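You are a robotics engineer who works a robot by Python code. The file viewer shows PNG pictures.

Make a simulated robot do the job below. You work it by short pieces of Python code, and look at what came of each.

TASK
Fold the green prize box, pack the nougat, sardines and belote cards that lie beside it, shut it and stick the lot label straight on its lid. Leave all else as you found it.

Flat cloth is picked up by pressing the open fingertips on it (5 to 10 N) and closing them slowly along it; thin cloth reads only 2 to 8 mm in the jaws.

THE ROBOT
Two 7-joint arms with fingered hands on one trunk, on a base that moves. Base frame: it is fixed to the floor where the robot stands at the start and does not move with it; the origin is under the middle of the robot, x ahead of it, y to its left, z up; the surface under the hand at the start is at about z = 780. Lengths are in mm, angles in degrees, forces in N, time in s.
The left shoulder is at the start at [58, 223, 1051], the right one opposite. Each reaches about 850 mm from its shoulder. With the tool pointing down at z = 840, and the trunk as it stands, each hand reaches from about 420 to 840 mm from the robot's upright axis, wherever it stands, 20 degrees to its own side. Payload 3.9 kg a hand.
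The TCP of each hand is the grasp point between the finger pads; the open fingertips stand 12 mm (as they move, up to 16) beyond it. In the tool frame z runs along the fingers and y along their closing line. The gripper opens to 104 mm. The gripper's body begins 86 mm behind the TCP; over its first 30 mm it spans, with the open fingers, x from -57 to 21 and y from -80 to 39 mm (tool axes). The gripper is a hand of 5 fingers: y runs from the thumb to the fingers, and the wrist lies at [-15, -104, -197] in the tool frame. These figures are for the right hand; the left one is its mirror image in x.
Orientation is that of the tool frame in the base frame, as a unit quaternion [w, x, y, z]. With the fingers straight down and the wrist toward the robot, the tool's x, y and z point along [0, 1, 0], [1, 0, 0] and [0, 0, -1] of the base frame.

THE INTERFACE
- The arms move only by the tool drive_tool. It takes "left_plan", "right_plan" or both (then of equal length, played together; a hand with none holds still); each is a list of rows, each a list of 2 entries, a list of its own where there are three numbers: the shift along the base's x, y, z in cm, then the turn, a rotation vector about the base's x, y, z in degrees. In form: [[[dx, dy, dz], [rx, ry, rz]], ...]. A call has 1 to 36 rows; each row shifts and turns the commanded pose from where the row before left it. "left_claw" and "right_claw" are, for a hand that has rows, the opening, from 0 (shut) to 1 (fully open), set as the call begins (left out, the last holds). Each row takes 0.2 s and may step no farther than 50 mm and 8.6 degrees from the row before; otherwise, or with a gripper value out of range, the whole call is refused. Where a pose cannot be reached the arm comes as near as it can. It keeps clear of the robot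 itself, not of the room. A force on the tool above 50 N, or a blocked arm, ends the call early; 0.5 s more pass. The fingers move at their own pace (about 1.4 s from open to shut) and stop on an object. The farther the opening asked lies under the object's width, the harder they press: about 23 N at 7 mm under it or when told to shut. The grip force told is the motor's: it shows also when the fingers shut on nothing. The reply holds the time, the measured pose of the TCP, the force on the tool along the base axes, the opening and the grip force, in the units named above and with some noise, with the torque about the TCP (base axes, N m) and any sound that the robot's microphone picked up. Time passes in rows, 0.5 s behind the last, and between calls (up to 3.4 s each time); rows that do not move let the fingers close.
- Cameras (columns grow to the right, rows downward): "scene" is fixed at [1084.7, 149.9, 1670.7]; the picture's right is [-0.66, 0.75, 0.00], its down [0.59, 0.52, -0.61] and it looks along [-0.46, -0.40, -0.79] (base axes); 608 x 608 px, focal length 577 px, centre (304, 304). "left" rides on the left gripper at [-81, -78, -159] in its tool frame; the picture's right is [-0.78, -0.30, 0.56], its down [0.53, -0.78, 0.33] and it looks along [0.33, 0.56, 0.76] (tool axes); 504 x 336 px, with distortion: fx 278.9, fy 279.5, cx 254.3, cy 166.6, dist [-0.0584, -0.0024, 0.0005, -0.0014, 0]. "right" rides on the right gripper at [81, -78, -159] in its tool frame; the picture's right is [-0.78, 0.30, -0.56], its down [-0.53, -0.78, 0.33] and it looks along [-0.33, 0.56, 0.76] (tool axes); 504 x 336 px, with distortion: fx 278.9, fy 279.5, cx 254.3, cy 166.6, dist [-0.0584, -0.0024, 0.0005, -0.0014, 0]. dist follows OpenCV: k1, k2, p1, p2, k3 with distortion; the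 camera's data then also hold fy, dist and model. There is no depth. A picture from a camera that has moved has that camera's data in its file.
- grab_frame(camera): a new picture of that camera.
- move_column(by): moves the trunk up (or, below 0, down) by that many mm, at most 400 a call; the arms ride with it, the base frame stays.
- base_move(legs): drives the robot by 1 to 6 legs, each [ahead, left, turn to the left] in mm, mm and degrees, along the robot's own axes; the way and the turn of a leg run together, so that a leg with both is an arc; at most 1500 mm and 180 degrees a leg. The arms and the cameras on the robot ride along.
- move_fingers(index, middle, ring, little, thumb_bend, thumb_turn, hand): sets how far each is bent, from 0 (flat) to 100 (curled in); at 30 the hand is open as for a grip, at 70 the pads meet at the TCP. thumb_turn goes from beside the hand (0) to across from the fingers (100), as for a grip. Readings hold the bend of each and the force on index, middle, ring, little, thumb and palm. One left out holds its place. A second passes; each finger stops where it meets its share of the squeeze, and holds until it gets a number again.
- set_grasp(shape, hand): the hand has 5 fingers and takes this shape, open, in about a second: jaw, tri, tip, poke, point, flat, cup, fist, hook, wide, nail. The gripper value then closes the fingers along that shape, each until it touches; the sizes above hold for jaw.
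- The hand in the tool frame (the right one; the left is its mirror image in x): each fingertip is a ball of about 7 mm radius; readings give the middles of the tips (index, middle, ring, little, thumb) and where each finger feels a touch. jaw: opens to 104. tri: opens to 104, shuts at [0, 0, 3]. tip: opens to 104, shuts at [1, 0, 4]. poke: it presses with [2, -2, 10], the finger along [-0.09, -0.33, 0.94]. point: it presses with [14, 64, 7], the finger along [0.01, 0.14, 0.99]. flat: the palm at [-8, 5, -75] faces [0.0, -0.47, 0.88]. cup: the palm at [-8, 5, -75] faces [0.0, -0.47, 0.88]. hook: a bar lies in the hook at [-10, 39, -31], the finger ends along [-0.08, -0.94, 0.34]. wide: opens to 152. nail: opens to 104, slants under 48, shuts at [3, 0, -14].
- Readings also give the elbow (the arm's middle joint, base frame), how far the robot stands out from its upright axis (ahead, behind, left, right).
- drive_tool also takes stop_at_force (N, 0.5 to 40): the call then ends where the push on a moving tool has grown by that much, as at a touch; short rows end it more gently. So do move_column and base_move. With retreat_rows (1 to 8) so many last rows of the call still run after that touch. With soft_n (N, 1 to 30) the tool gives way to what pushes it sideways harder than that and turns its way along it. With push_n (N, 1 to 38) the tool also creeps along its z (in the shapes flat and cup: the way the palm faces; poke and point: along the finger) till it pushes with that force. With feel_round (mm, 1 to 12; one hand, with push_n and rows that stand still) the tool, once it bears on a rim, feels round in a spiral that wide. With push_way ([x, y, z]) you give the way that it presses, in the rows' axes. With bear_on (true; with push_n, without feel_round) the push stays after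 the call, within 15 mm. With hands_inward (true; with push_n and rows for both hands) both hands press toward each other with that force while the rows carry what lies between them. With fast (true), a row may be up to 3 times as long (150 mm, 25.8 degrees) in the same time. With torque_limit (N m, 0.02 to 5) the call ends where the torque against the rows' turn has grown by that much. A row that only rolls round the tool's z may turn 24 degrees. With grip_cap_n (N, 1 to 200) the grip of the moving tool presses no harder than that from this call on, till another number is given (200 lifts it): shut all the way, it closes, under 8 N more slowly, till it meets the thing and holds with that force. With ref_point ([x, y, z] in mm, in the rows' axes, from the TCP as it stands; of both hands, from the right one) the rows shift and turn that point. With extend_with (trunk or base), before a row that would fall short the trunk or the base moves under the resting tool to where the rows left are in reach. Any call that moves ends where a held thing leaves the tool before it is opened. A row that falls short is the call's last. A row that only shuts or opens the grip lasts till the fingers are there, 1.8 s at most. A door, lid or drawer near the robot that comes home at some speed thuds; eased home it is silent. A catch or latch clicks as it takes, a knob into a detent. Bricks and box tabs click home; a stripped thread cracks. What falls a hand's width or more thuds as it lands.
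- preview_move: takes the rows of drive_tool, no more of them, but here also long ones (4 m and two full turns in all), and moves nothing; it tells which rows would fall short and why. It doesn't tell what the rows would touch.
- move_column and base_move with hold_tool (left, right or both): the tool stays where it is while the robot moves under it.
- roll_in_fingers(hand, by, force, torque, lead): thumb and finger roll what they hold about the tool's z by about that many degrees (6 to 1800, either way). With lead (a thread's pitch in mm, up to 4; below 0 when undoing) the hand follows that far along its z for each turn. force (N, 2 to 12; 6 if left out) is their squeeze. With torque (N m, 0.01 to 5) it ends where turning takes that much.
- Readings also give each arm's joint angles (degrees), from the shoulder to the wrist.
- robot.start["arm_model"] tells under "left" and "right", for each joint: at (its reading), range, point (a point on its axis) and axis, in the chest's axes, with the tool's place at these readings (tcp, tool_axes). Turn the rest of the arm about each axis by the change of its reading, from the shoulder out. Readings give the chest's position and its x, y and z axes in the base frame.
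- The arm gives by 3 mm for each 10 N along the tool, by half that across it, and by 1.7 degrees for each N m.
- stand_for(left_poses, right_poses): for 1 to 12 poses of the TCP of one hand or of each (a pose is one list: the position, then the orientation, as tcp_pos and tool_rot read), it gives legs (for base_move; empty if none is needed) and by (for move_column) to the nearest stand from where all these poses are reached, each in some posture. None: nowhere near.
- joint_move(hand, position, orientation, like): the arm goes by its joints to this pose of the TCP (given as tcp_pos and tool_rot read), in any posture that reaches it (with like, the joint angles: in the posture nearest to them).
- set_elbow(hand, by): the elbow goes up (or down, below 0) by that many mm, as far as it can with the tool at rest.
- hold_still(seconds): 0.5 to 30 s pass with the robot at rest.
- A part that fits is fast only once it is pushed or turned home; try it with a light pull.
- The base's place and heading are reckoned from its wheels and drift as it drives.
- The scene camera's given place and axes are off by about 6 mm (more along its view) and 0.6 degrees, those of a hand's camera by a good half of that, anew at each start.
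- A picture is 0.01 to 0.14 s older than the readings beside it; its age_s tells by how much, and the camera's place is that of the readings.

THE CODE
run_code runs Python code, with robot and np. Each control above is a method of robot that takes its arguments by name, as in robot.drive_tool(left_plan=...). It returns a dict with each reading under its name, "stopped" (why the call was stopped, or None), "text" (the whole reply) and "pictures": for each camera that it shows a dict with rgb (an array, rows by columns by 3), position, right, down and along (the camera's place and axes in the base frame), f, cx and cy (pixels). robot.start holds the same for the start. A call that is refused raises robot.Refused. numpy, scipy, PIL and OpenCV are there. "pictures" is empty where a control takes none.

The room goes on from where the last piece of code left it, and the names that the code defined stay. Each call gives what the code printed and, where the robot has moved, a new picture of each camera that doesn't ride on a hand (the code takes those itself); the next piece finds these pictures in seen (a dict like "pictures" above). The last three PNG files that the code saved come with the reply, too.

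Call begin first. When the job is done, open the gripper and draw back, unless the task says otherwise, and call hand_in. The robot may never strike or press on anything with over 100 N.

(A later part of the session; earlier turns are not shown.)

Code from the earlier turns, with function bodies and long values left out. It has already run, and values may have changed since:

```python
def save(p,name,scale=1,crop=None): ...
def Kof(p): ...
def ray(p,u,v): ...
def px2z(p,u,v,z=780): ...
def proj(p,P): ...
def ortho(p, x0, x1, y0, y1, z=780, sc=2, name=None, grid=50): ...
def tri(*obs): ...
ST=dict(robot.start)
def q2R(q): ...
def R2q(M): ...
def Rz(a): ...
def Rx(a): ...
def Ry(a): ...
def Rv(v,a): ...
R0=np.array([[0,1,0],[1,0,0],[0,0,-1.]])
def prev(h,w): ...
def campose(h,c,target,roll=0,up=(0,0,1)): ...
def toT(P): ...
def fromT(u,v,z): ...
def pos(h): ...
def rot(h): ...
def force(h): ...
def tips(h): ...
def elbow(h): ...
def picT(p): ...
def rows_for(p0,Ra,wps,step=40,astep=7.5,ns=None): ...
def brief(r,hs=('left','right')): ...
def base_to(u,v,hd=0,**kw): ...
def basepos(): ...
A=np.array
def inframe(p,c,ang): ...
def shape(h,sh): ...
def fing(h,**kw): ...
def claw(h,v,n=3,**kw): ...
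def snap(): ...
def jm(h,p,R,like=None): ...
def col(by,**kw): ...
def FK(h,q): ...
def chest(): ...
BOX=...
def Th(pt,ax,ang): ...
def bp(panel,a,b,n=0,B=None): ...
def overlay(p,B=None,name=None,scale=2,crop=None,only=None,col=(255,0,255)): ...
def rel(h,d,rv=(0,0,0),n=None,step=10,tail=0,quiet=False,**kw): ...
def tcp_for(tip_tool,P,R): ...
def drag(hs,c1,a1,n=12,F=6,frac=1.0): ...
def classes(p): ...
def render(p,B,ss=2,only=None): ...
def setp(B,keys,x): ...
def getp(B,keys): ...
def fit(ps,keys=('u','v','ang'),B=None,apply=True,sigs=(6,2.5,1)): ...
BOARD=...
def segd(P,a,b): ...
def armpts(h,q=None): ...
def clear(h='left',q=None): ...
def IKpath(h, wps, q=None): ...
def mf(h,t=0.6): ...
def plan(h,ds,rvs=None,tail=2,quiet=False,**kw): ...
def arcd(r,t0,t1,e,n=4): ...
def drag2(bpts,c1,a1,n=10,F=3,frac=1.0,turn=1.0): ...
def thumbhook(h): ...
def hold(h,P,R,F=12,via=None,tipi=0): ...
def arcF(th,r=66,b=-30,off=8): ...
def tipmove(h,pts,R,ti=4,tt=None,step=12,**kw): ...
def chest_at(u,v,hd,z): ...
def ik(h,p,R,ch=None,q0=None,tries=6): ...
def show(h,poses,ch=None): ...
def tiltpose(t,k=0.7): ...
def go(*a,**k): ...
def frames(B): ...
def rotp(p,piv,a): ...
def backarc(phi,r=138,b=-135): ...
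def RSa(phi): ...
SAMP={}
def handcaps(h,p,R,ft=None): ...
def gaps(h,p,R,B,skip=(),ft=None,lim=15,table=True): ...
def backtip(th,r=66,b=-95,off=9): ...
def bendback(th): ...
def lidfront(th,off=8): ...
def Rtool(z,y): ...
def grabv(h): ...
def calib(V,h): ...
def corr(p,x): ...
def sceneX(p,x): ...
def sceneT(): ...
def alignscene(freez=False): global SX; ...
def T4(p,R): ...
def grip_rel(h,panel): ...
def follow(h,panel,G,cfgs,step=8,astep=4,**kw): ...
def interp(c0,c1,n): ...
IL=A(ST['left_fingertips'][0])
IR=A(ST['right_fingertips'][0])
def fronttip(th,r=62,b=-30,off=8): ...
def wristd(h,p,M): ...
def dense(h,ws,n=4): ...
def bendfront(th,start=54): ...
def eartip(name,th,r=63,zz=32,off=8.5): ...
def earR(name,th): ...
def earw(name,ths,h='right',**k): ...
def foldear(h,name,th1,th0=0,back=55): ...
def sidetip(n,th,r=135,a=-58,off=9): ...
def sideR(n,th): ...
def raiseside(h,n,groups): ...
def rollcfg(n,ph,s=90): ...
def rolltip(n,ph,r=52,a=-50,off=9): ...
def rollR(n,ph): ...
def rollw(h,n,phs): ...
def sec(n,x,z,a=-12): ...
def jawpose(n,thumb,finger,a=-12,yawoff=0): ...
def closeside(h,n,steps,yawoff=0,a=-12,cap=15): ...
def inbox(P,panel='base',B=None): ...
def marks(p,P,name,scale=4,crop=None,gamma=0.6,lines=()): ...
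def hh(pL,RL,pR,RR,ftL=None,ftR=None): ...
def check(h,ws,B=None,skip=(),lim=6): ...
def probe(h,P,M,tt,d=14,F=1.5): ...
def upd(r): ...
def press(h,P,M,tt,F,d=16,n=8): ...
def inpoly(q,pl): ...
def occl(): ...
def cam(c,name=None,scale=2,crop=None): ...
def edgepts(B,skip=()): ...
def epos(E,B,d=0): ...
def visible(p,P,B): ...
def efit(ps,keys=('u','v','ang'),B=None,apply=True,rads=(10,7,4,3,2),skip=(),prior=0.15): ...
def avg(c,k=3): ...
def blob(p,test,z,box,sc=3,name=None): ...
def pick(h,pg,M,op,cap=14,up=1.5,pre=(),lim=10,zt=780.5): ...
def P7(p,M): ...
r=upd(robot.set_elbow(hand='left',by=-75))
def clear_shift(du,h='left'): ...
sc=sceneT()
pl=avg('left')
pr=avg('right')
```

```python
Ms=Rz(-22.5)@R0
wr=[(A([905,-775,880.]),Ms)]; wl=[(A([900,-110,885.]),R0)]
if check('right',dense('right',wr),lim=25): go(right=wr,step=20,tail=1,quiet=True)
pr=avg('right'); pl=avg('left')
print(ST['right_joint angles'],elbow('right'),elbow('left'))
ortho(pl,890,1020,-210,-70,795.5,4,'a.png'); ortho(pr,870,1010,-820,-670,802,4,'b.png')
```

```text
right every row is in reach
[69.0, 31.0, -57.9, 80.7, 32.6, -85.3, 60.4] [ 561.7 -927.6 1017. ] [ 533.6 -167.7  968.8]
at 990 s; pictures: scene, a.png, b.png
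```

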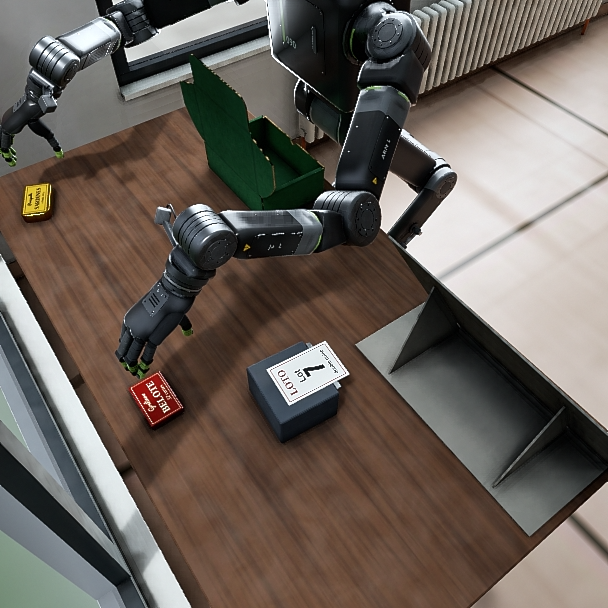

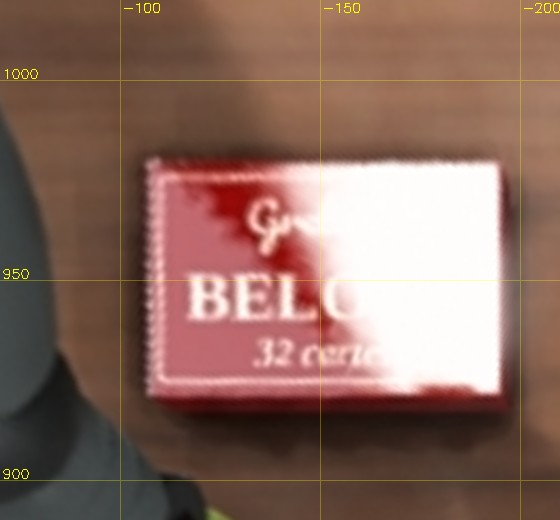

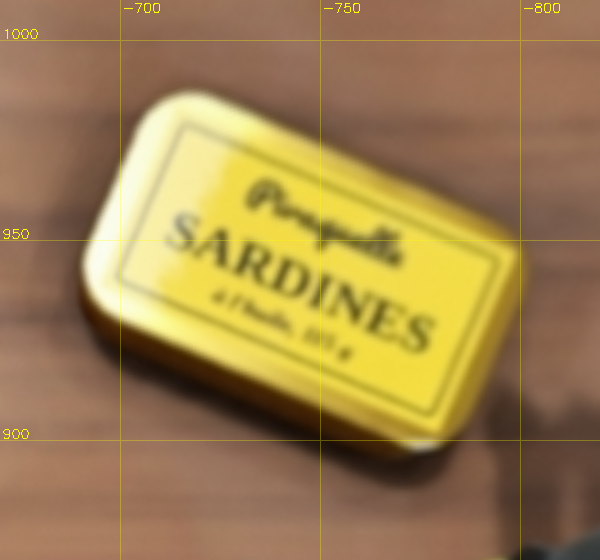

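```python
Ms=Rz(-23.7)@R0
if pick('right',[944.3,-744],Ms,0.78,cap=14,up=5):
    rel('right',[0,0,30],step=6,tail=2); print(mf('right'))
    cam('right','a.png'); print(clear_shift(0),clear_shift(0,'right'))
```

```text
right every row is in reach
touch [ 944.5 -743.9  791.8] True [0.0, 0.8, 0.1, 0.0, 0.0, 0.0]
right p [ 945.6 -743.8  797.6] F [ 0.5  0.  -0.6] op 52.0 ff [7.7, 4.3, 1.7, 0.0, 13.4, 0.0] elb [ 577. -870.  999.]
  >> right_touch: [[6.2, 28.1, 4.0], [-10.9, 26.9, 3.6], [-27.0, 27.2, 0.3], -, [0.4, -31.9, 3.1]]
[[6.2, 28.1, 4.0], [-10.9, 26.9, 3.6], [-27.0, 27.2, 0.3], None, [0.4, -31.9, 3.1]]
right p [ 946.3 -743.1  826.6] F [ 0.2 -0.3 -1.3] op 51.6 ff [7.5, 4.6, 2.0, 0.0, 13.9, 0.0] elb [ 586. -875. 1006.]
  >> right_touch: [[5.0, 26.1, 3.0], [-11.4, 26.4, 4.5], [-27.0, 27.0, 0.1], -, [0.1, -32.9, 2.1]]
[-0.2  0.1 -1.3]
[132, 170] [739, 154]
at 1000 s; pictures: scene, a.png
```

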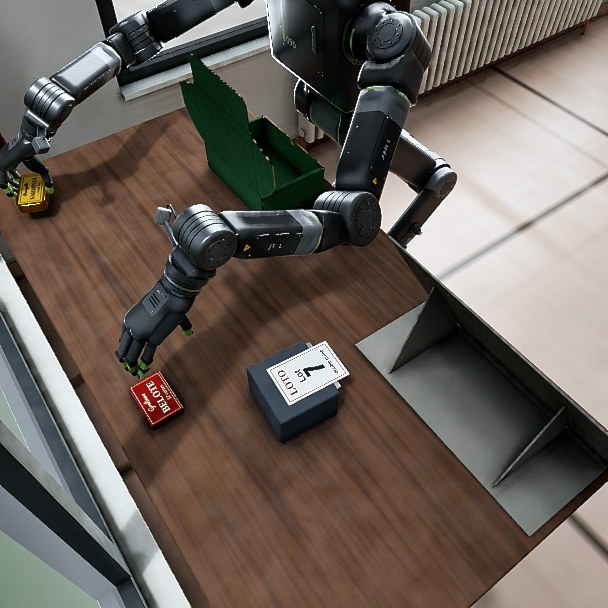

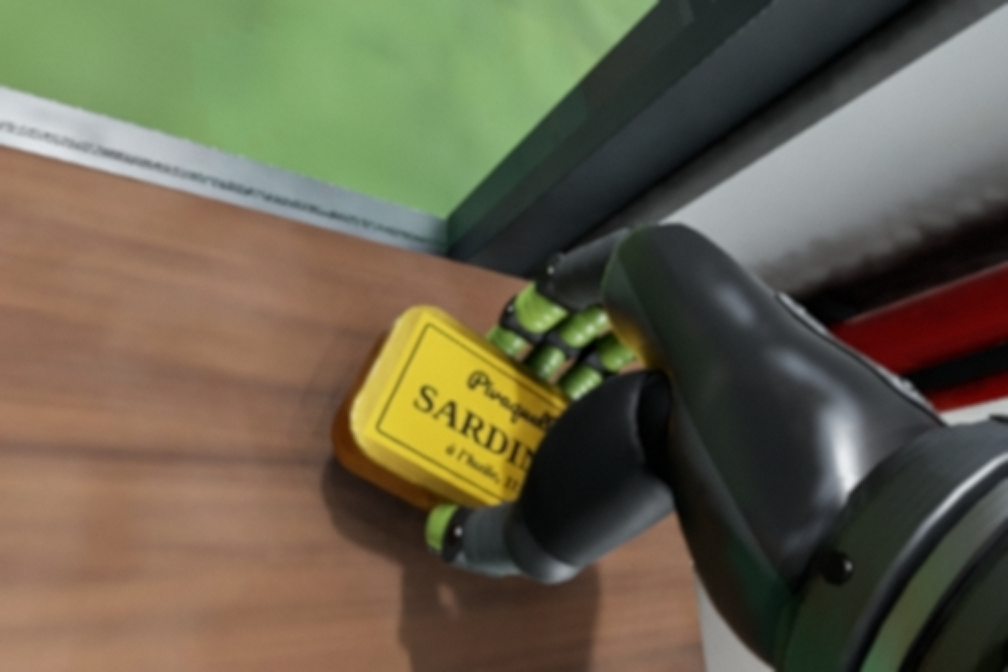

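```python
go(right=[(A([935,-770,880.]),Ms),(A([915,-838,900.]),Rz(-5)@R0)],step=20,quiet=True)
w=[(A([949,-154,850.]),R0)]
if check('left',dense('left',w)):
    go(left=w,step=15,quiet=True,left_claw=0.72,tail=1); print(elbow('left'),clear_shift(0))
    if clear_shift(0)[0]>100 and pick('left',[950.5,-154],R0,0.72,cap=12,up=2):
        print(elbow('left'),clear_shift(0))
        rel('left',[0,0,30],step=6,tail=2); print(mf('left'))
        cam('left','a.png')
```

```text
left every row is in reach
[ 550.8 -184.5  977.7] [153, 150]
left every row is in reach
touch [ 950.9 -153.8  792. ] False [0.0, 1.7, 0.0, 0.1, 0.1, 0.1]
left p [ 950.5 -154.   792.5] F [-0.1 -0.2  0.4] op 53.9 ff [6.1, 3.8, 1.3, 0.0, 11.3, 0.0] elb [ 544. -194.  966.]
  >> right_touch: [[6.5, 27.2, 3.7], [-10.3, 27.7, 4.0], [-26.7, 26.5, 0.2], -, [-1.0, -33.7, 2.9]]
[[-6.1, 30.4, 4.3], [11.5, 28.6, 3.2], [27.6, 29.2, -0.6], None, [-0.7, -30.5, 3.1]]
[ 544.3 -194.   965.9] [162, 143]
left p [ 952.2 -152.3  822.3] F [ 0.2 -0.6 -1.1] op 53.6 ff [6.1, 3.8, 1.4, 0.0, 11.3, 0.0] elb [ 550. -188.  973.]
  >> right_touch: [[5.9, 28.1, 3.6], [-10.5, 27.0, 4.4], [-26.8, 26.4, -0.3], -, [-0.1, -32.6, 3.1]]
[ 0.   0.  -0.7]
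at 1011 s; pictures: scene, a.png
```

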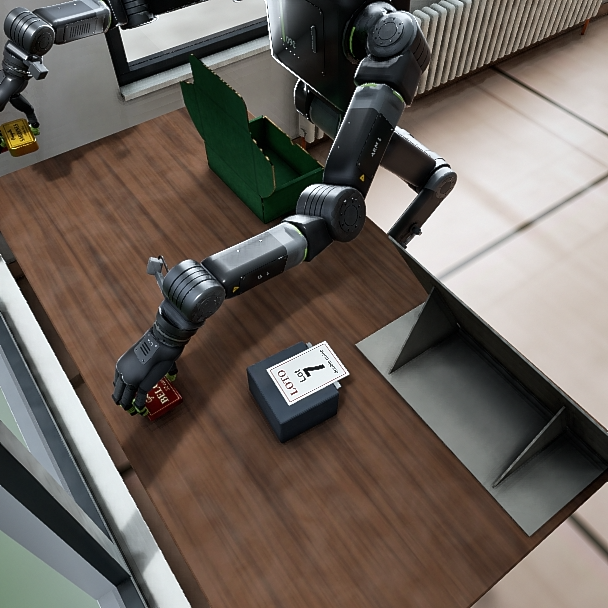

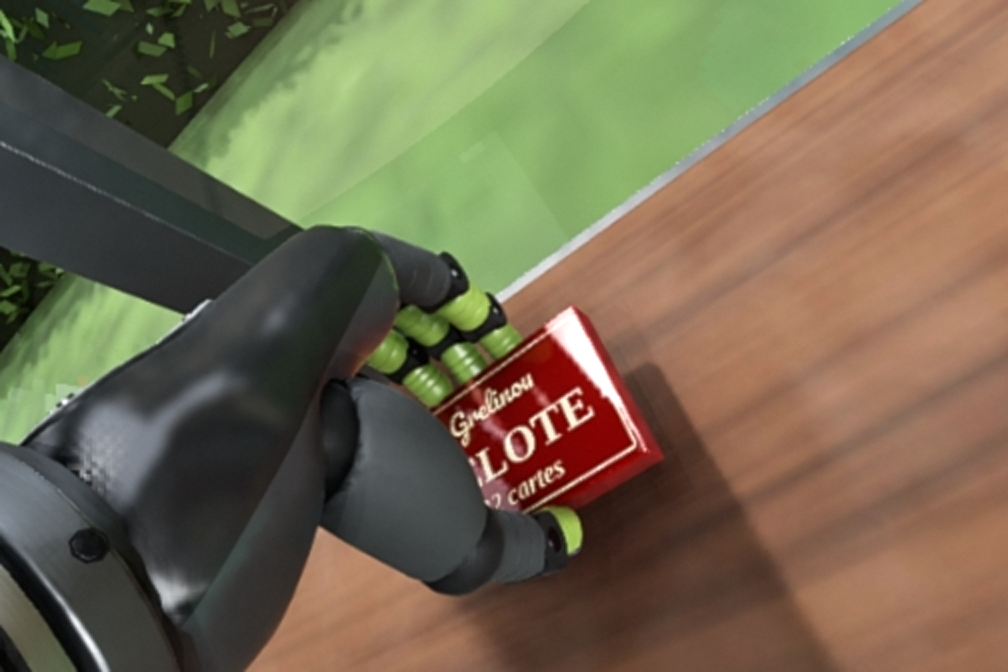

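```python
go(left=[(A([945,-160,880.]),R0),(A([920,-175,915.]),R0)],step=20,quiet=True,tail=1)
print(elbow('left'),[ (clear_shift(du),clear_shift(du,'right')) for du in (0,-100,-200,-330)])
if min(clear_shift(du)[0] for du in (0,-50,-100,-200,-330))>100:
    base_to(-60,-550,0,stop_at_force=10)
    go(left=(A([450,-250,940.]),Rz(-5)@R0),right=(A([470,-810,920.]),R0),step=25,quiet=True)
    base_to(-60,-515,0)
    ps=[avg('left'),avg('right')]; efit(ps); overlay(ps[0],name='a.png'); overlay(ps[1],name='b.png')
```

```text
[ 538.8 -174.2  978.2] [([142, 161], [789, 245]), ([136, 181], [824, 215]), ([137, 199], [814, 166]), ([137, 167], [809, 142])]
left p [ 581.5 -177.8  914.3] F [ 0.7  0.6 -0.1] op 53.3 ff [6.3, 3.2, 2.0, 0.0, 11.6, 0.0] elb [ 205. -174.  974.]
right p [ 574.4 -841.7  900.4] F [-0.6 -0.1 -1.3] op 51.7 ff [8.1, 4.2, 2.0, 0.1, 14.1, 0.1] elb [ 196. -974. 1035.]
  >> right_touch: [[6.1, 27.4, 3.4], [-10.3, 27.1, 4.1], [-26.9, 26.3, 1.3], -, [0.1, -32.5, 2.8]]
(array([ -71.8, -551. ]), -0.7)
left p [ 456.2 -209.7  940.5] F [-0.2  0.1 -0.6] op 52.8 ff [6.9, 3.5, 1.3, 0.0, 11.7, 0.0] elb [ 150. -118.  925.]
right p [ 484.5 -767.7  920.7] F [ 0.4  0.1 -1.5] op 51.7 ff [8.1, 4.2, 2.0, 0.0, 14.2, 0.1] elb [ 168. -978. 1031.]
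  >> right_touch: [[5.0, 28.2, 3.7], [-11.0, 26.8, 4.5], [-26.5, 27.0, 0.9], -, [-0.4, -32.8, 2.2]]
(array([ -60. , -514.2]), 0.5)
efit {'u': 482.6, 'v': -525.2, 'ang': 0.5} n [123, 161] med 0.33
at 1027 s; pictures: scene, a.png, b.png
```

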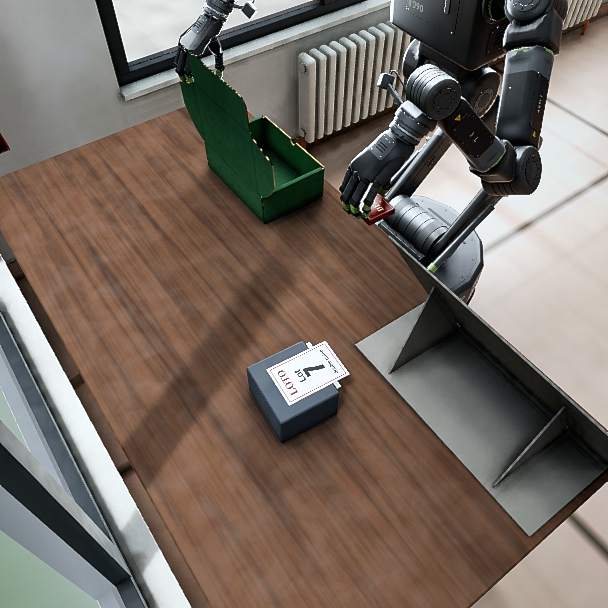

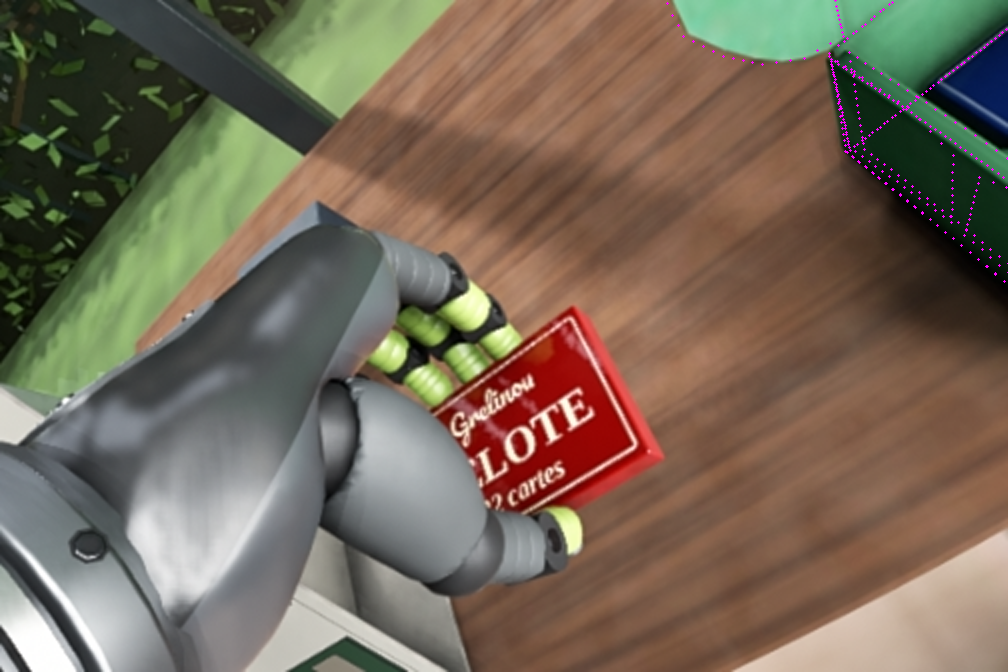

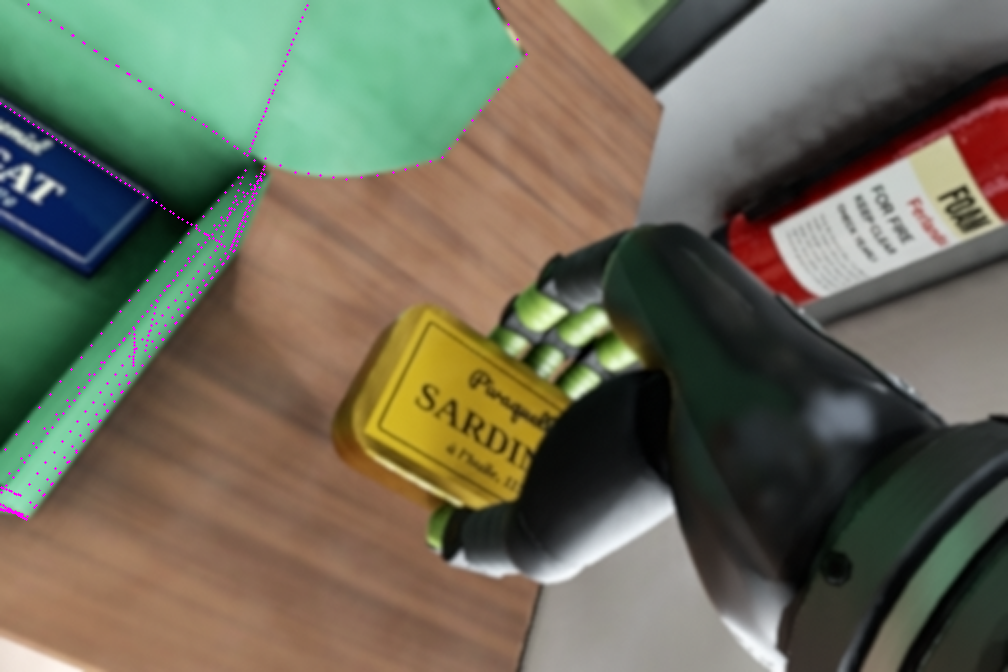

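```python
Mp=Rz(BOX['ang'])@R0
w=[(bp('base',-17,-44,125),Mp)]
if check('right',dense('right',w),lim=8):
    go(right=w,step=25,quiet=True,tail=1)
    pr=avg('right'); efit([pr,avg('left')]); overlay(pr,name='a.png')
    Mp=Rz(BOX['ang'])@R0
    print(gaps('right',bp('base',-17,-44,22),Mp,BOX,lim=20,table=False,skip=('base',)))
    r=go(right=[(bp('base',-17,-44,105),Mp),(bp('base',-17,-44,34),Mp)],step=8,stop_at_force=2.5,quiet=True)
    if not r['stopped']: r=rel('right',[0,0,-18],step=1.5,stop_at_force=2)
    print(inbox(pos('right')),ST['right_finger forces'])
    cam('right','b.png')
```

```text
right every row is in reach
  off target right [-1.8 -0.6 -2.4] 0.2
efit {'u': 487.5, 'v': -525.2, 'ang': 0.7} n [223, 121] med 0.33
[('front', 'th_a', 11), ('r1R', 'f3a', 15), ('r2R', 'f3a', 15)]
  off target right [ 1.1 -1.1  3.5] 0.1
right p [ 472.3 -569.2  807.8] F [ 0.6 -0.6 -0.5] op 51.9 ff [8.1, 4.5, 2.1, 0.0, 14.2, 0.1] elb [ 226. -850.  959.]
STOPPED: stopped in row 10 (right hand): the force on the tool changed by as much as was asked; the commanded pose now lies on the row's line, as far along as the tool got
  >> right_touch: [[5.5, 28.1, 4.3], [-10.8, 28.0, 5.1], [-26.9, 27.1, 1.0], -, [0.4, -32.0, 3.2]]
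  >> stopped in row 10 (right hand): the force on the tool changed by as much as was asked; the commanded pose now lies on the row's line, as far along as the tool got
[-15.7 -43.8  26.8] [8.1, 4.5, 2.1, 0.0, 14.2, 0.1]
at 1038 s; pictures: scene, a.png, b.png
```

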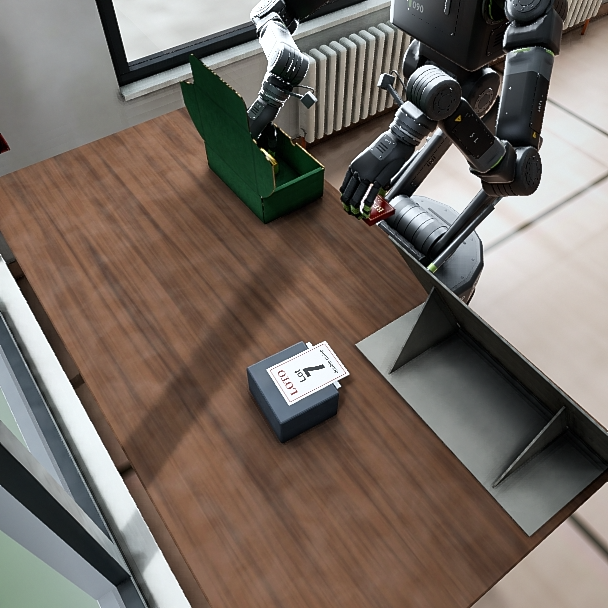

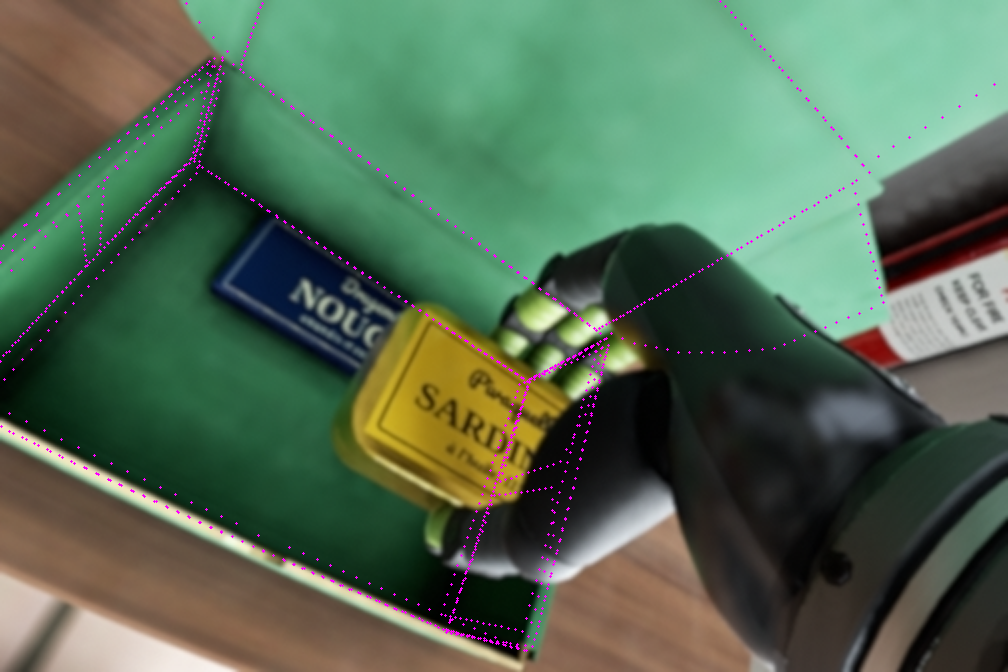

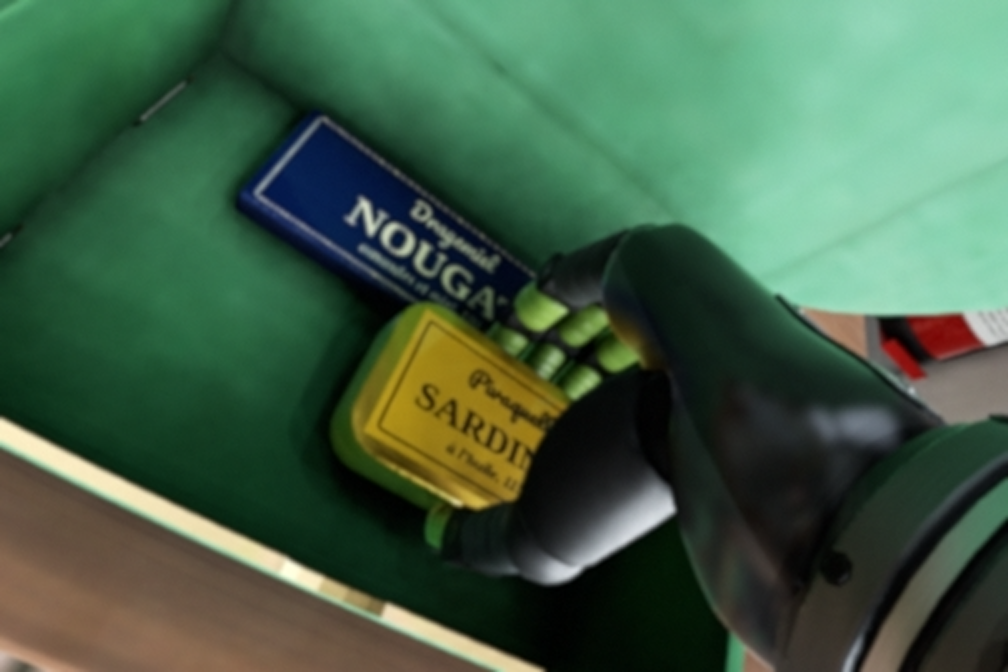

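```python
rel('right',[0,0,1],n=1,quiet=True)
r=claw('right',0.62,n=5,grip_cap_n=3); brief(r,['right'])
cam('right','b.png')
r=rel('right',[0,0,100],step=10,stop_at_force=2.5,grip_cap_n=200)
pr=avg('right'); ortho(pr,390,580,-650,-400,800,4,'a.png')
```

```text
right p [ 472.4 -568.9  809. ] F [-0.8 -0.5 -0.1] op 64.0 ff [0.0, 0.1, 0.1, 0.1, 0.1, 0.0] elb [ 226. -850.  959.]
right p [ 472.4 -569.3  908.3] F [ 0.3  0.4 -0.8] op 64.0 ff [0.0, 0.0, 0.0, 0.1, 0.0, 0.0] elb [ 252. -849. 1003.]
at 1047 s; pictures: scene, b.png, a.png
```

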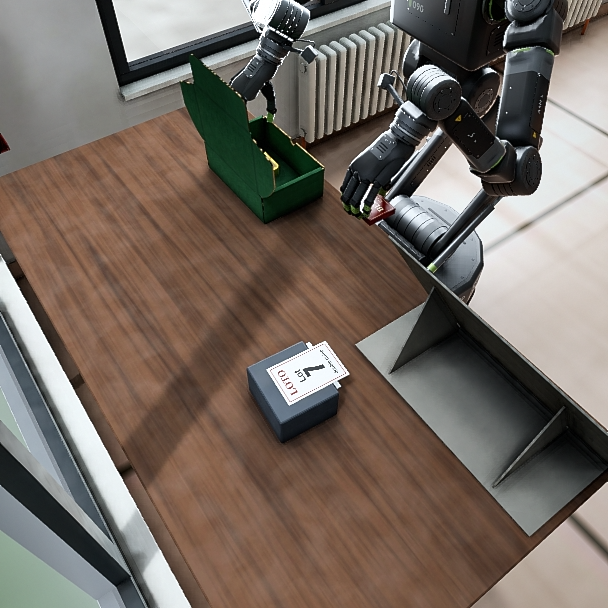

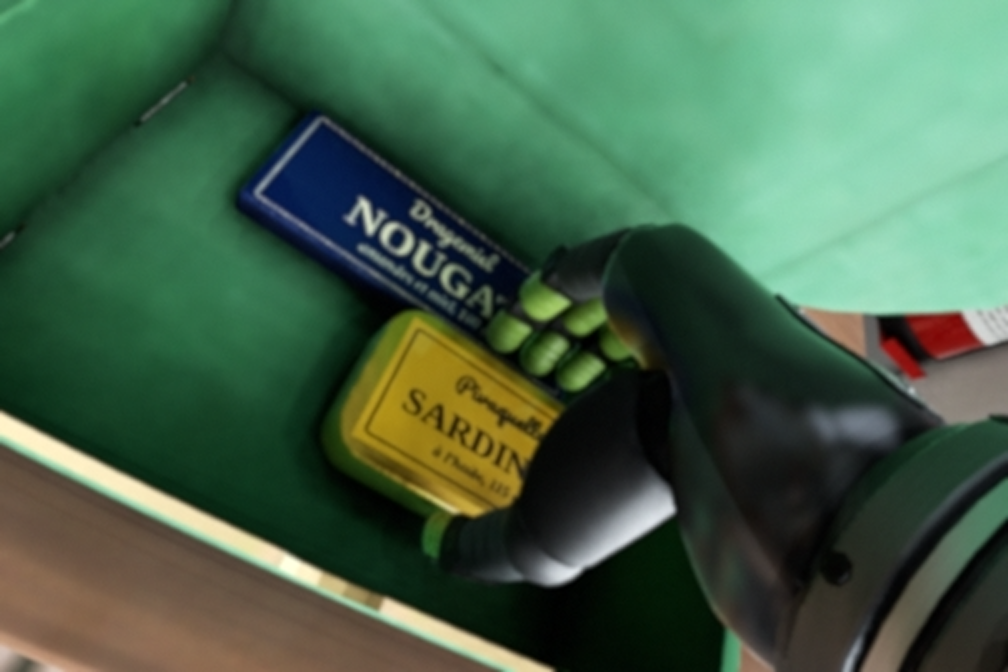

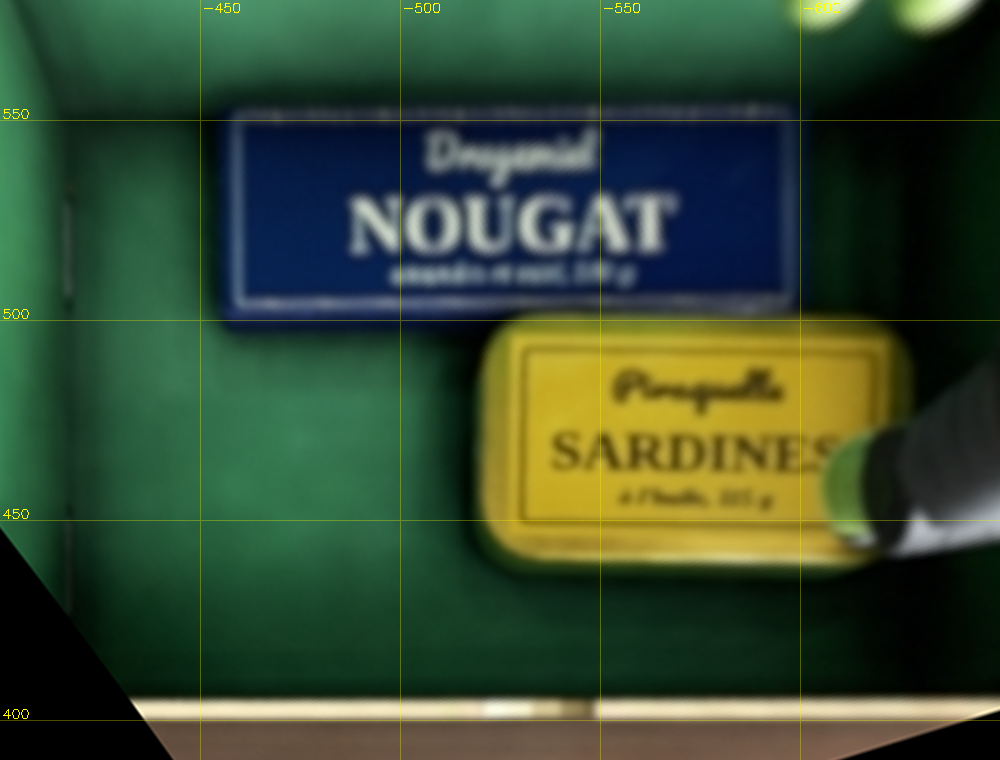

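```python
w=[(A([450,-740,925.]),Rz(10)@R0)]
if check('right',dense('right',w),lim=8): go(right=w,step=25,quiet=True)
w=[(bp('base',-19,51,125),Mp)]
if check('left',dense('left',w),lim=8):
    go(left=w,step=25,quiet=True,tail=2)
    pl=avg('left'); efit([pl,avg('right')]); overlay(pl,name='a.png')
    ortho(pl,390,580,-650,-400,808,4,'b.png'); print(ST['left_joint angles'])
```

```text
right every row is in reach
left every row is in reach
efit {'u': 484.6, 'v': -527.1, 'ang': 0.0} n [232, 263] med 0.28
[54.9, 10.5, -44.9, 101.7, 17.3, -103.3, 47.7]
at 1055 s; pictures: scene, a.png, b.png
```

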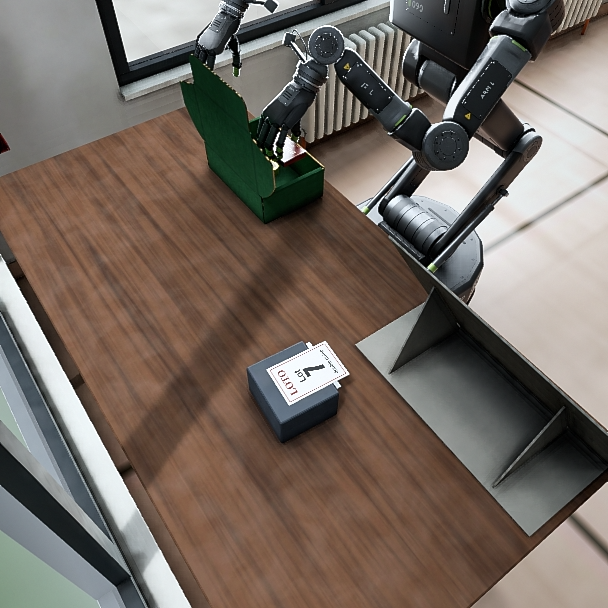

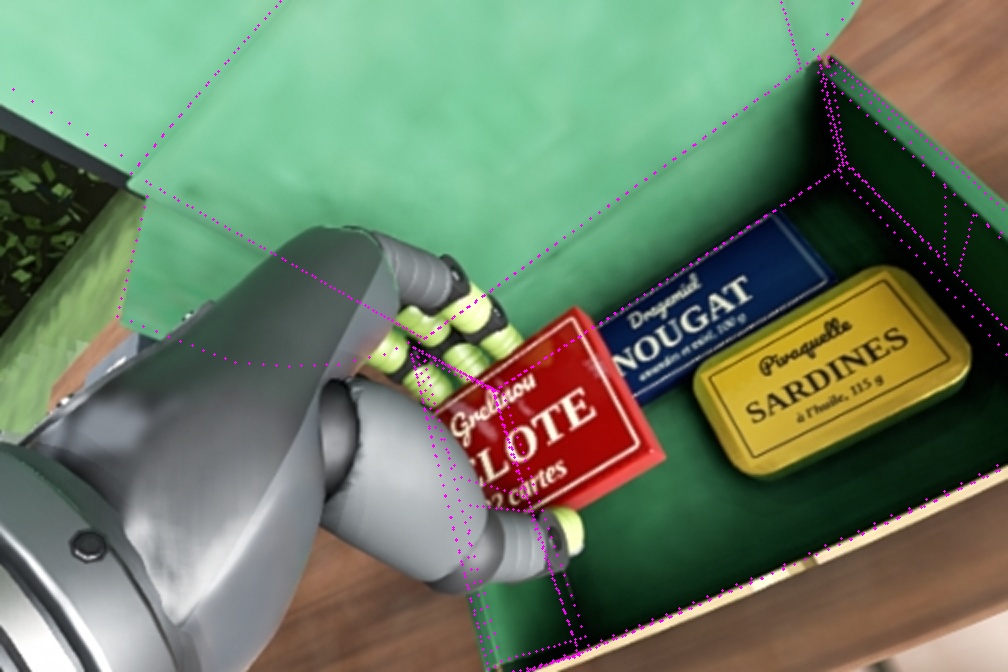

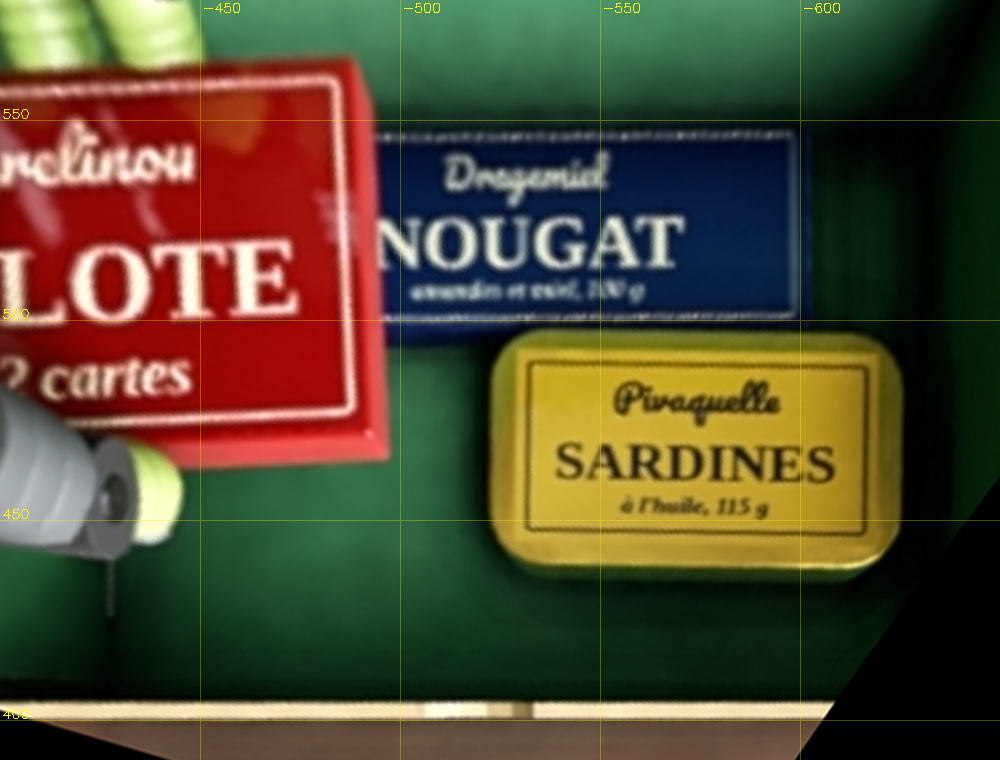

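```python
cs=[px2z(pl,x/2,y/2,pos('left')[2]+4)-pos('left') for x,y in ((576,308),(650,453),(530,511))]
print(np.round(cs,1))
yaw=-np.degrees(np.arctan2(cs[1][0]-cs[2][0],cs[2][1]-cs[1][1])); print('yaw corr',yaw)
Mb=Rz(BOX['ang']-2)@R0
vt=-518.5-(cs[0][1]+cs[1][1])/2; print(vt,inbox([466,vt,800]))
P=A([BOX['c'][0]-18,vt,0.])
print(gaps('left',P+A([0,0,805]),Mb,BOX,lim=20,table=False,skip=('base',)))
r=go(left=[(P+A([0,0,890]),Mb),(P+A([0,0,818]),Mb)],step=8,stop_at_force=2.5,quiet=True)
if not r['stopped']: r=rel('left',[0,0,-20],step=1.5,stop_at_force=1.8)
print(inbox(pos('left')),ST['left_finger forces'])
cam('left','b.png')
```

```text
[[ 25.2 -40.8   4. ]
 [-30.9 -42.6   4. ]
 [-29.4   0.3   4. ]]
yaw corr 1.9801627340900834
-476.8023179857714 [-18.6  50.3  19. ]
[('front', 'th_a', 11), ('eBL', 'f3a', 16), ('sL', 'f3a', 17), ('r1L', 'f3a', 10), ('r2L', 'f3a', 10)]
left p [ 466.5 -476.1  806.7] F [0.4 0.9 1.2] op 53.2 ff [8.2, 3.8, 1.2, 0.1, 12.1, 0.1] elb [ 197. -221.  908.]
STOPPED: stopped in row 10 (left hand): the force on the tool changed by as much as was asked; the commanded pose now lies on the row's line, as far along as the tool got
  >> stopped in row 10 (left hand): the force on the tool changed by as much as was asked; the commanded pose now lies on the row's line, as far along as the tool got
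[-18.   51.   25.7] [8.2, 3.8, 1.2, 0.1, 12.1, 0.1]
at 1061 s; pictures: scene, b.png
```

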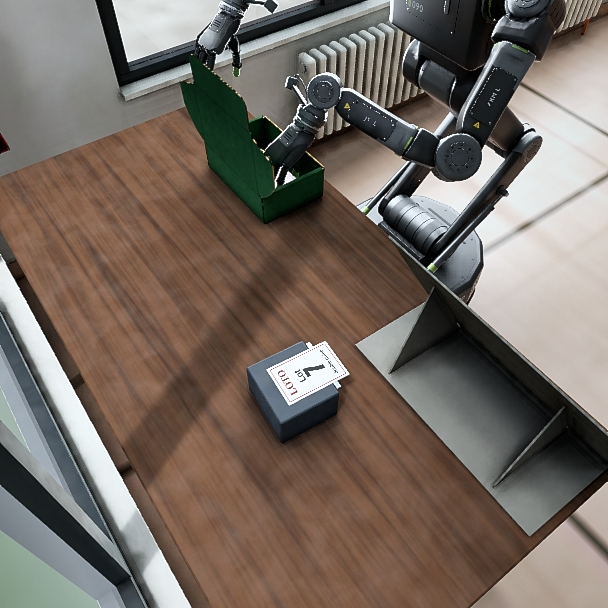

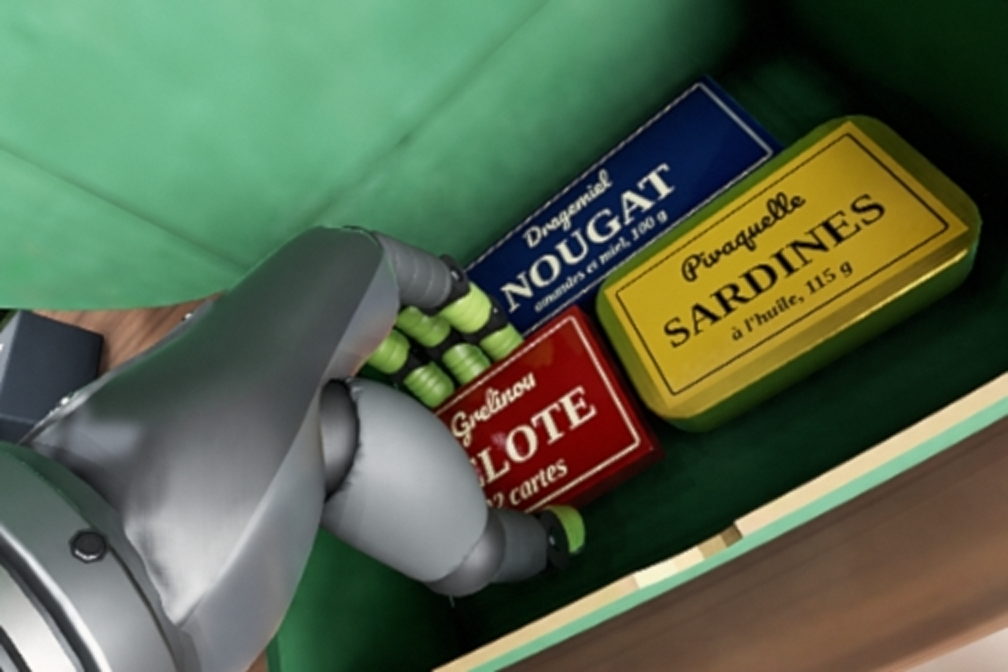

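```python
rel('left',[0,0,1.5],n=1,quiet=True)
r=claw('left',0.63,n=5,grip_cap_n=3); brief(r,['left'])
r=rel('left',[0,0,105],step=10,stop_at_force=2.5,grip_cap_n=200)
go(left=(pos('left')+A([-25,45,10]),R0),step=20,quiet=True,tail=2)
pl=avg('left'); efit([pl,avg('right')]); ortho(pl,390,580,-650,-400,800,4,'a.png'); overlay(pl,name='b.png')
```

```text
left p [ 466.1 -477.6  808. ] F [0.1 0.2 0.6] op 66.5 ff [0.1, 0.1, 0.1, 0.0, 0.0, 0.0] elb [ 200. -222.  909.]
left p [ 465.6 -476.5  913.4] F [ 0.2  0.4 -1.1] op 66.5 ff [0.0, 0.0, 0.0, 0.1, 0.0, 0.0] elb [ 235. -241.  951.]
efit {'u': 483.4, 'v': -526.7, 'ang': 0.4} n [285, 260] med 0.23
at 1071 s; pictures: scene, a.png, b.png
```

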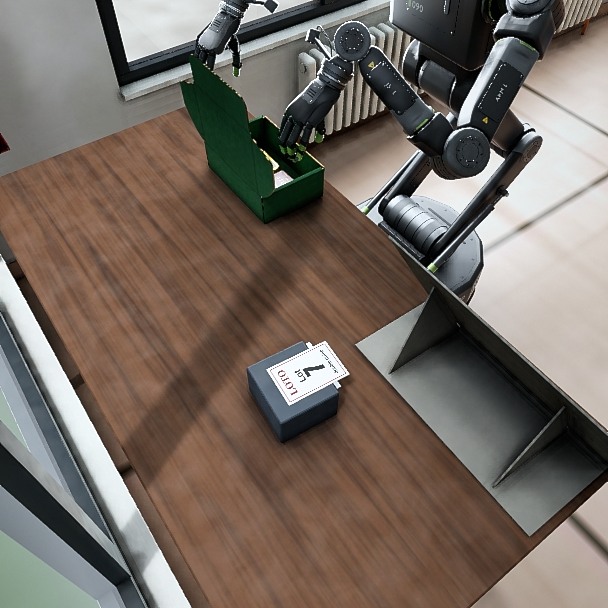

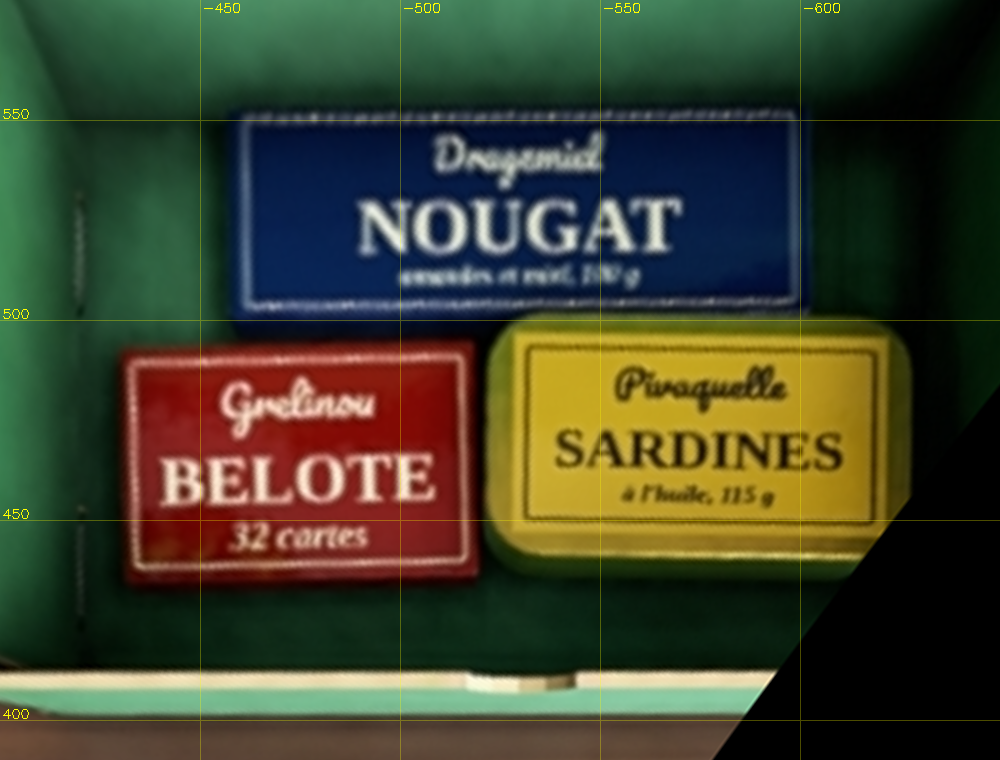

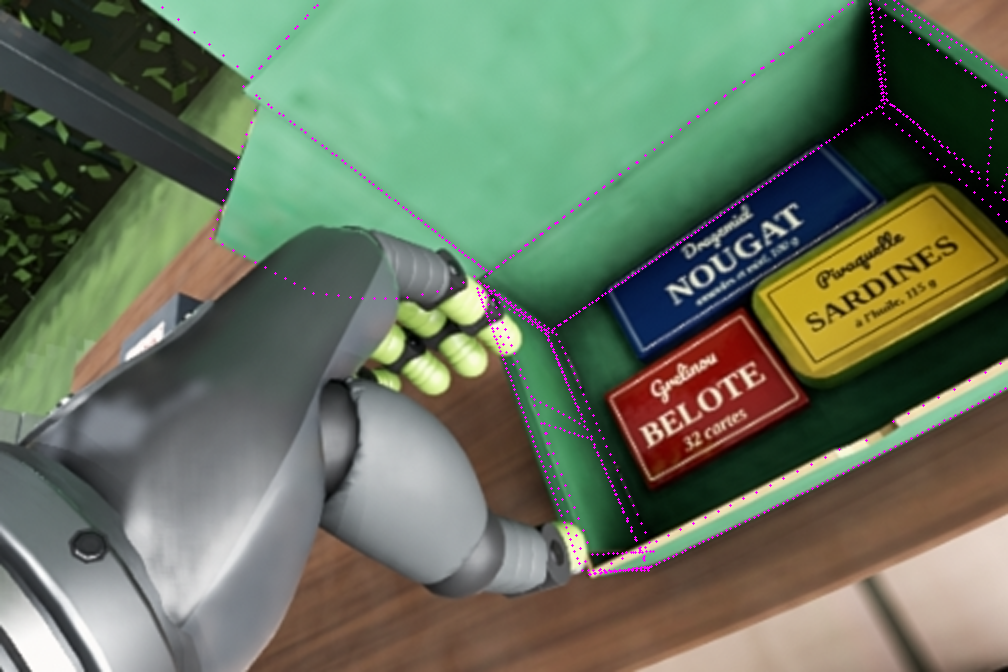

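```python
go(left=(A([430,-300,930.]),Rz(-20)@R0),right=(A([440,-740,940.]),Rz(10)@R0),step=25,quiet=True)
col(120)
base_to(-30,-520,0)
shape('left','point')
ps=[avg('left'),avg('right')]
efit(ps,keys=('u','v','ang')); efit(ps,keys=('lid','tuck','fL','fR'))
overlay(ps[0],name='a.png'); overlay(ps[1],name='b.png')
def flaptip(n,th,r=56,a=252,off=8.5,B=None):
    sg=1 if n=='L' else -1
    return bp('f'+n,a,sg*(109.5+r),-off,dict(B or BOX,**{'f'+n:th}))
def flapR(n,th):
    sg=-1 if n=='L' else 1
    return Rz(BOX['ang']+sg*np.interp(th,[0,90],[72,60]))@Ry(np.interp(th,[0,90],[-15,-25]))@R0
def flapw(n,ths,**k):
    tt=IL if n=='L' else IR
    return [(tcp_for(tt,flaptip(n,t,**k),flapR(n,t)),flapR(n,t)) for t in ths]
print(ST['left_joint angles'],ST['right_joint angles'])
```

```text
left p [ 429.7 -300.8 1049.7] F [-0.8 -0.6 -0.2] op 66.5 ff [0.0, 0.0, 0.0, 0.0, 0.0, 0.1] elb [ 136.  -83. 1088.]
right p [ 440.5 -740.7 1061. ] F [-0.  -1.1 -0.1] op 64.0 ff [0.0, 0.0, 0.0, 0.1, 0.0, 0.0] elb [ 148. -965. 1122.]
chest [ -89.8 -515.  1254.4] [-369.0, 22.0]
left p [ 458.8 -306.2 1051.4] F [0.5 0.7 0.5] op 66.5 ff [0.0, 0.0, 0.0, 0.0, 0.1, 0.1] elb [ 166.  -90. 1088.]
right p [ 469.7 -745.  1061.9] F [-0.1 -0.5 -0.6] op 64.0 ff [0.1, 0.0, 0.1, 0.0, 0.1, 0.1] elb [ 179. -970. 1121.]
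(array([ -34., -522.]), 0.4)
efit {'u': 482.3, 'v': -525.6, 'ang': 0.1} n [384, 306] med 0.26
efit {'lid': 1.6, 'tuck': -0.5, 'fL': 0.0, 'fR': -2.9} n [384, 308] med 0.27
[45.1, 40.5, -29.3, 111.2, 49.9, -89.2, 20.3] [52.0, 46.1, -38.3, 111.3, 49.1, -88.0, 33.9]
at 1080 s; pictures: scene, a.png, b.png
```

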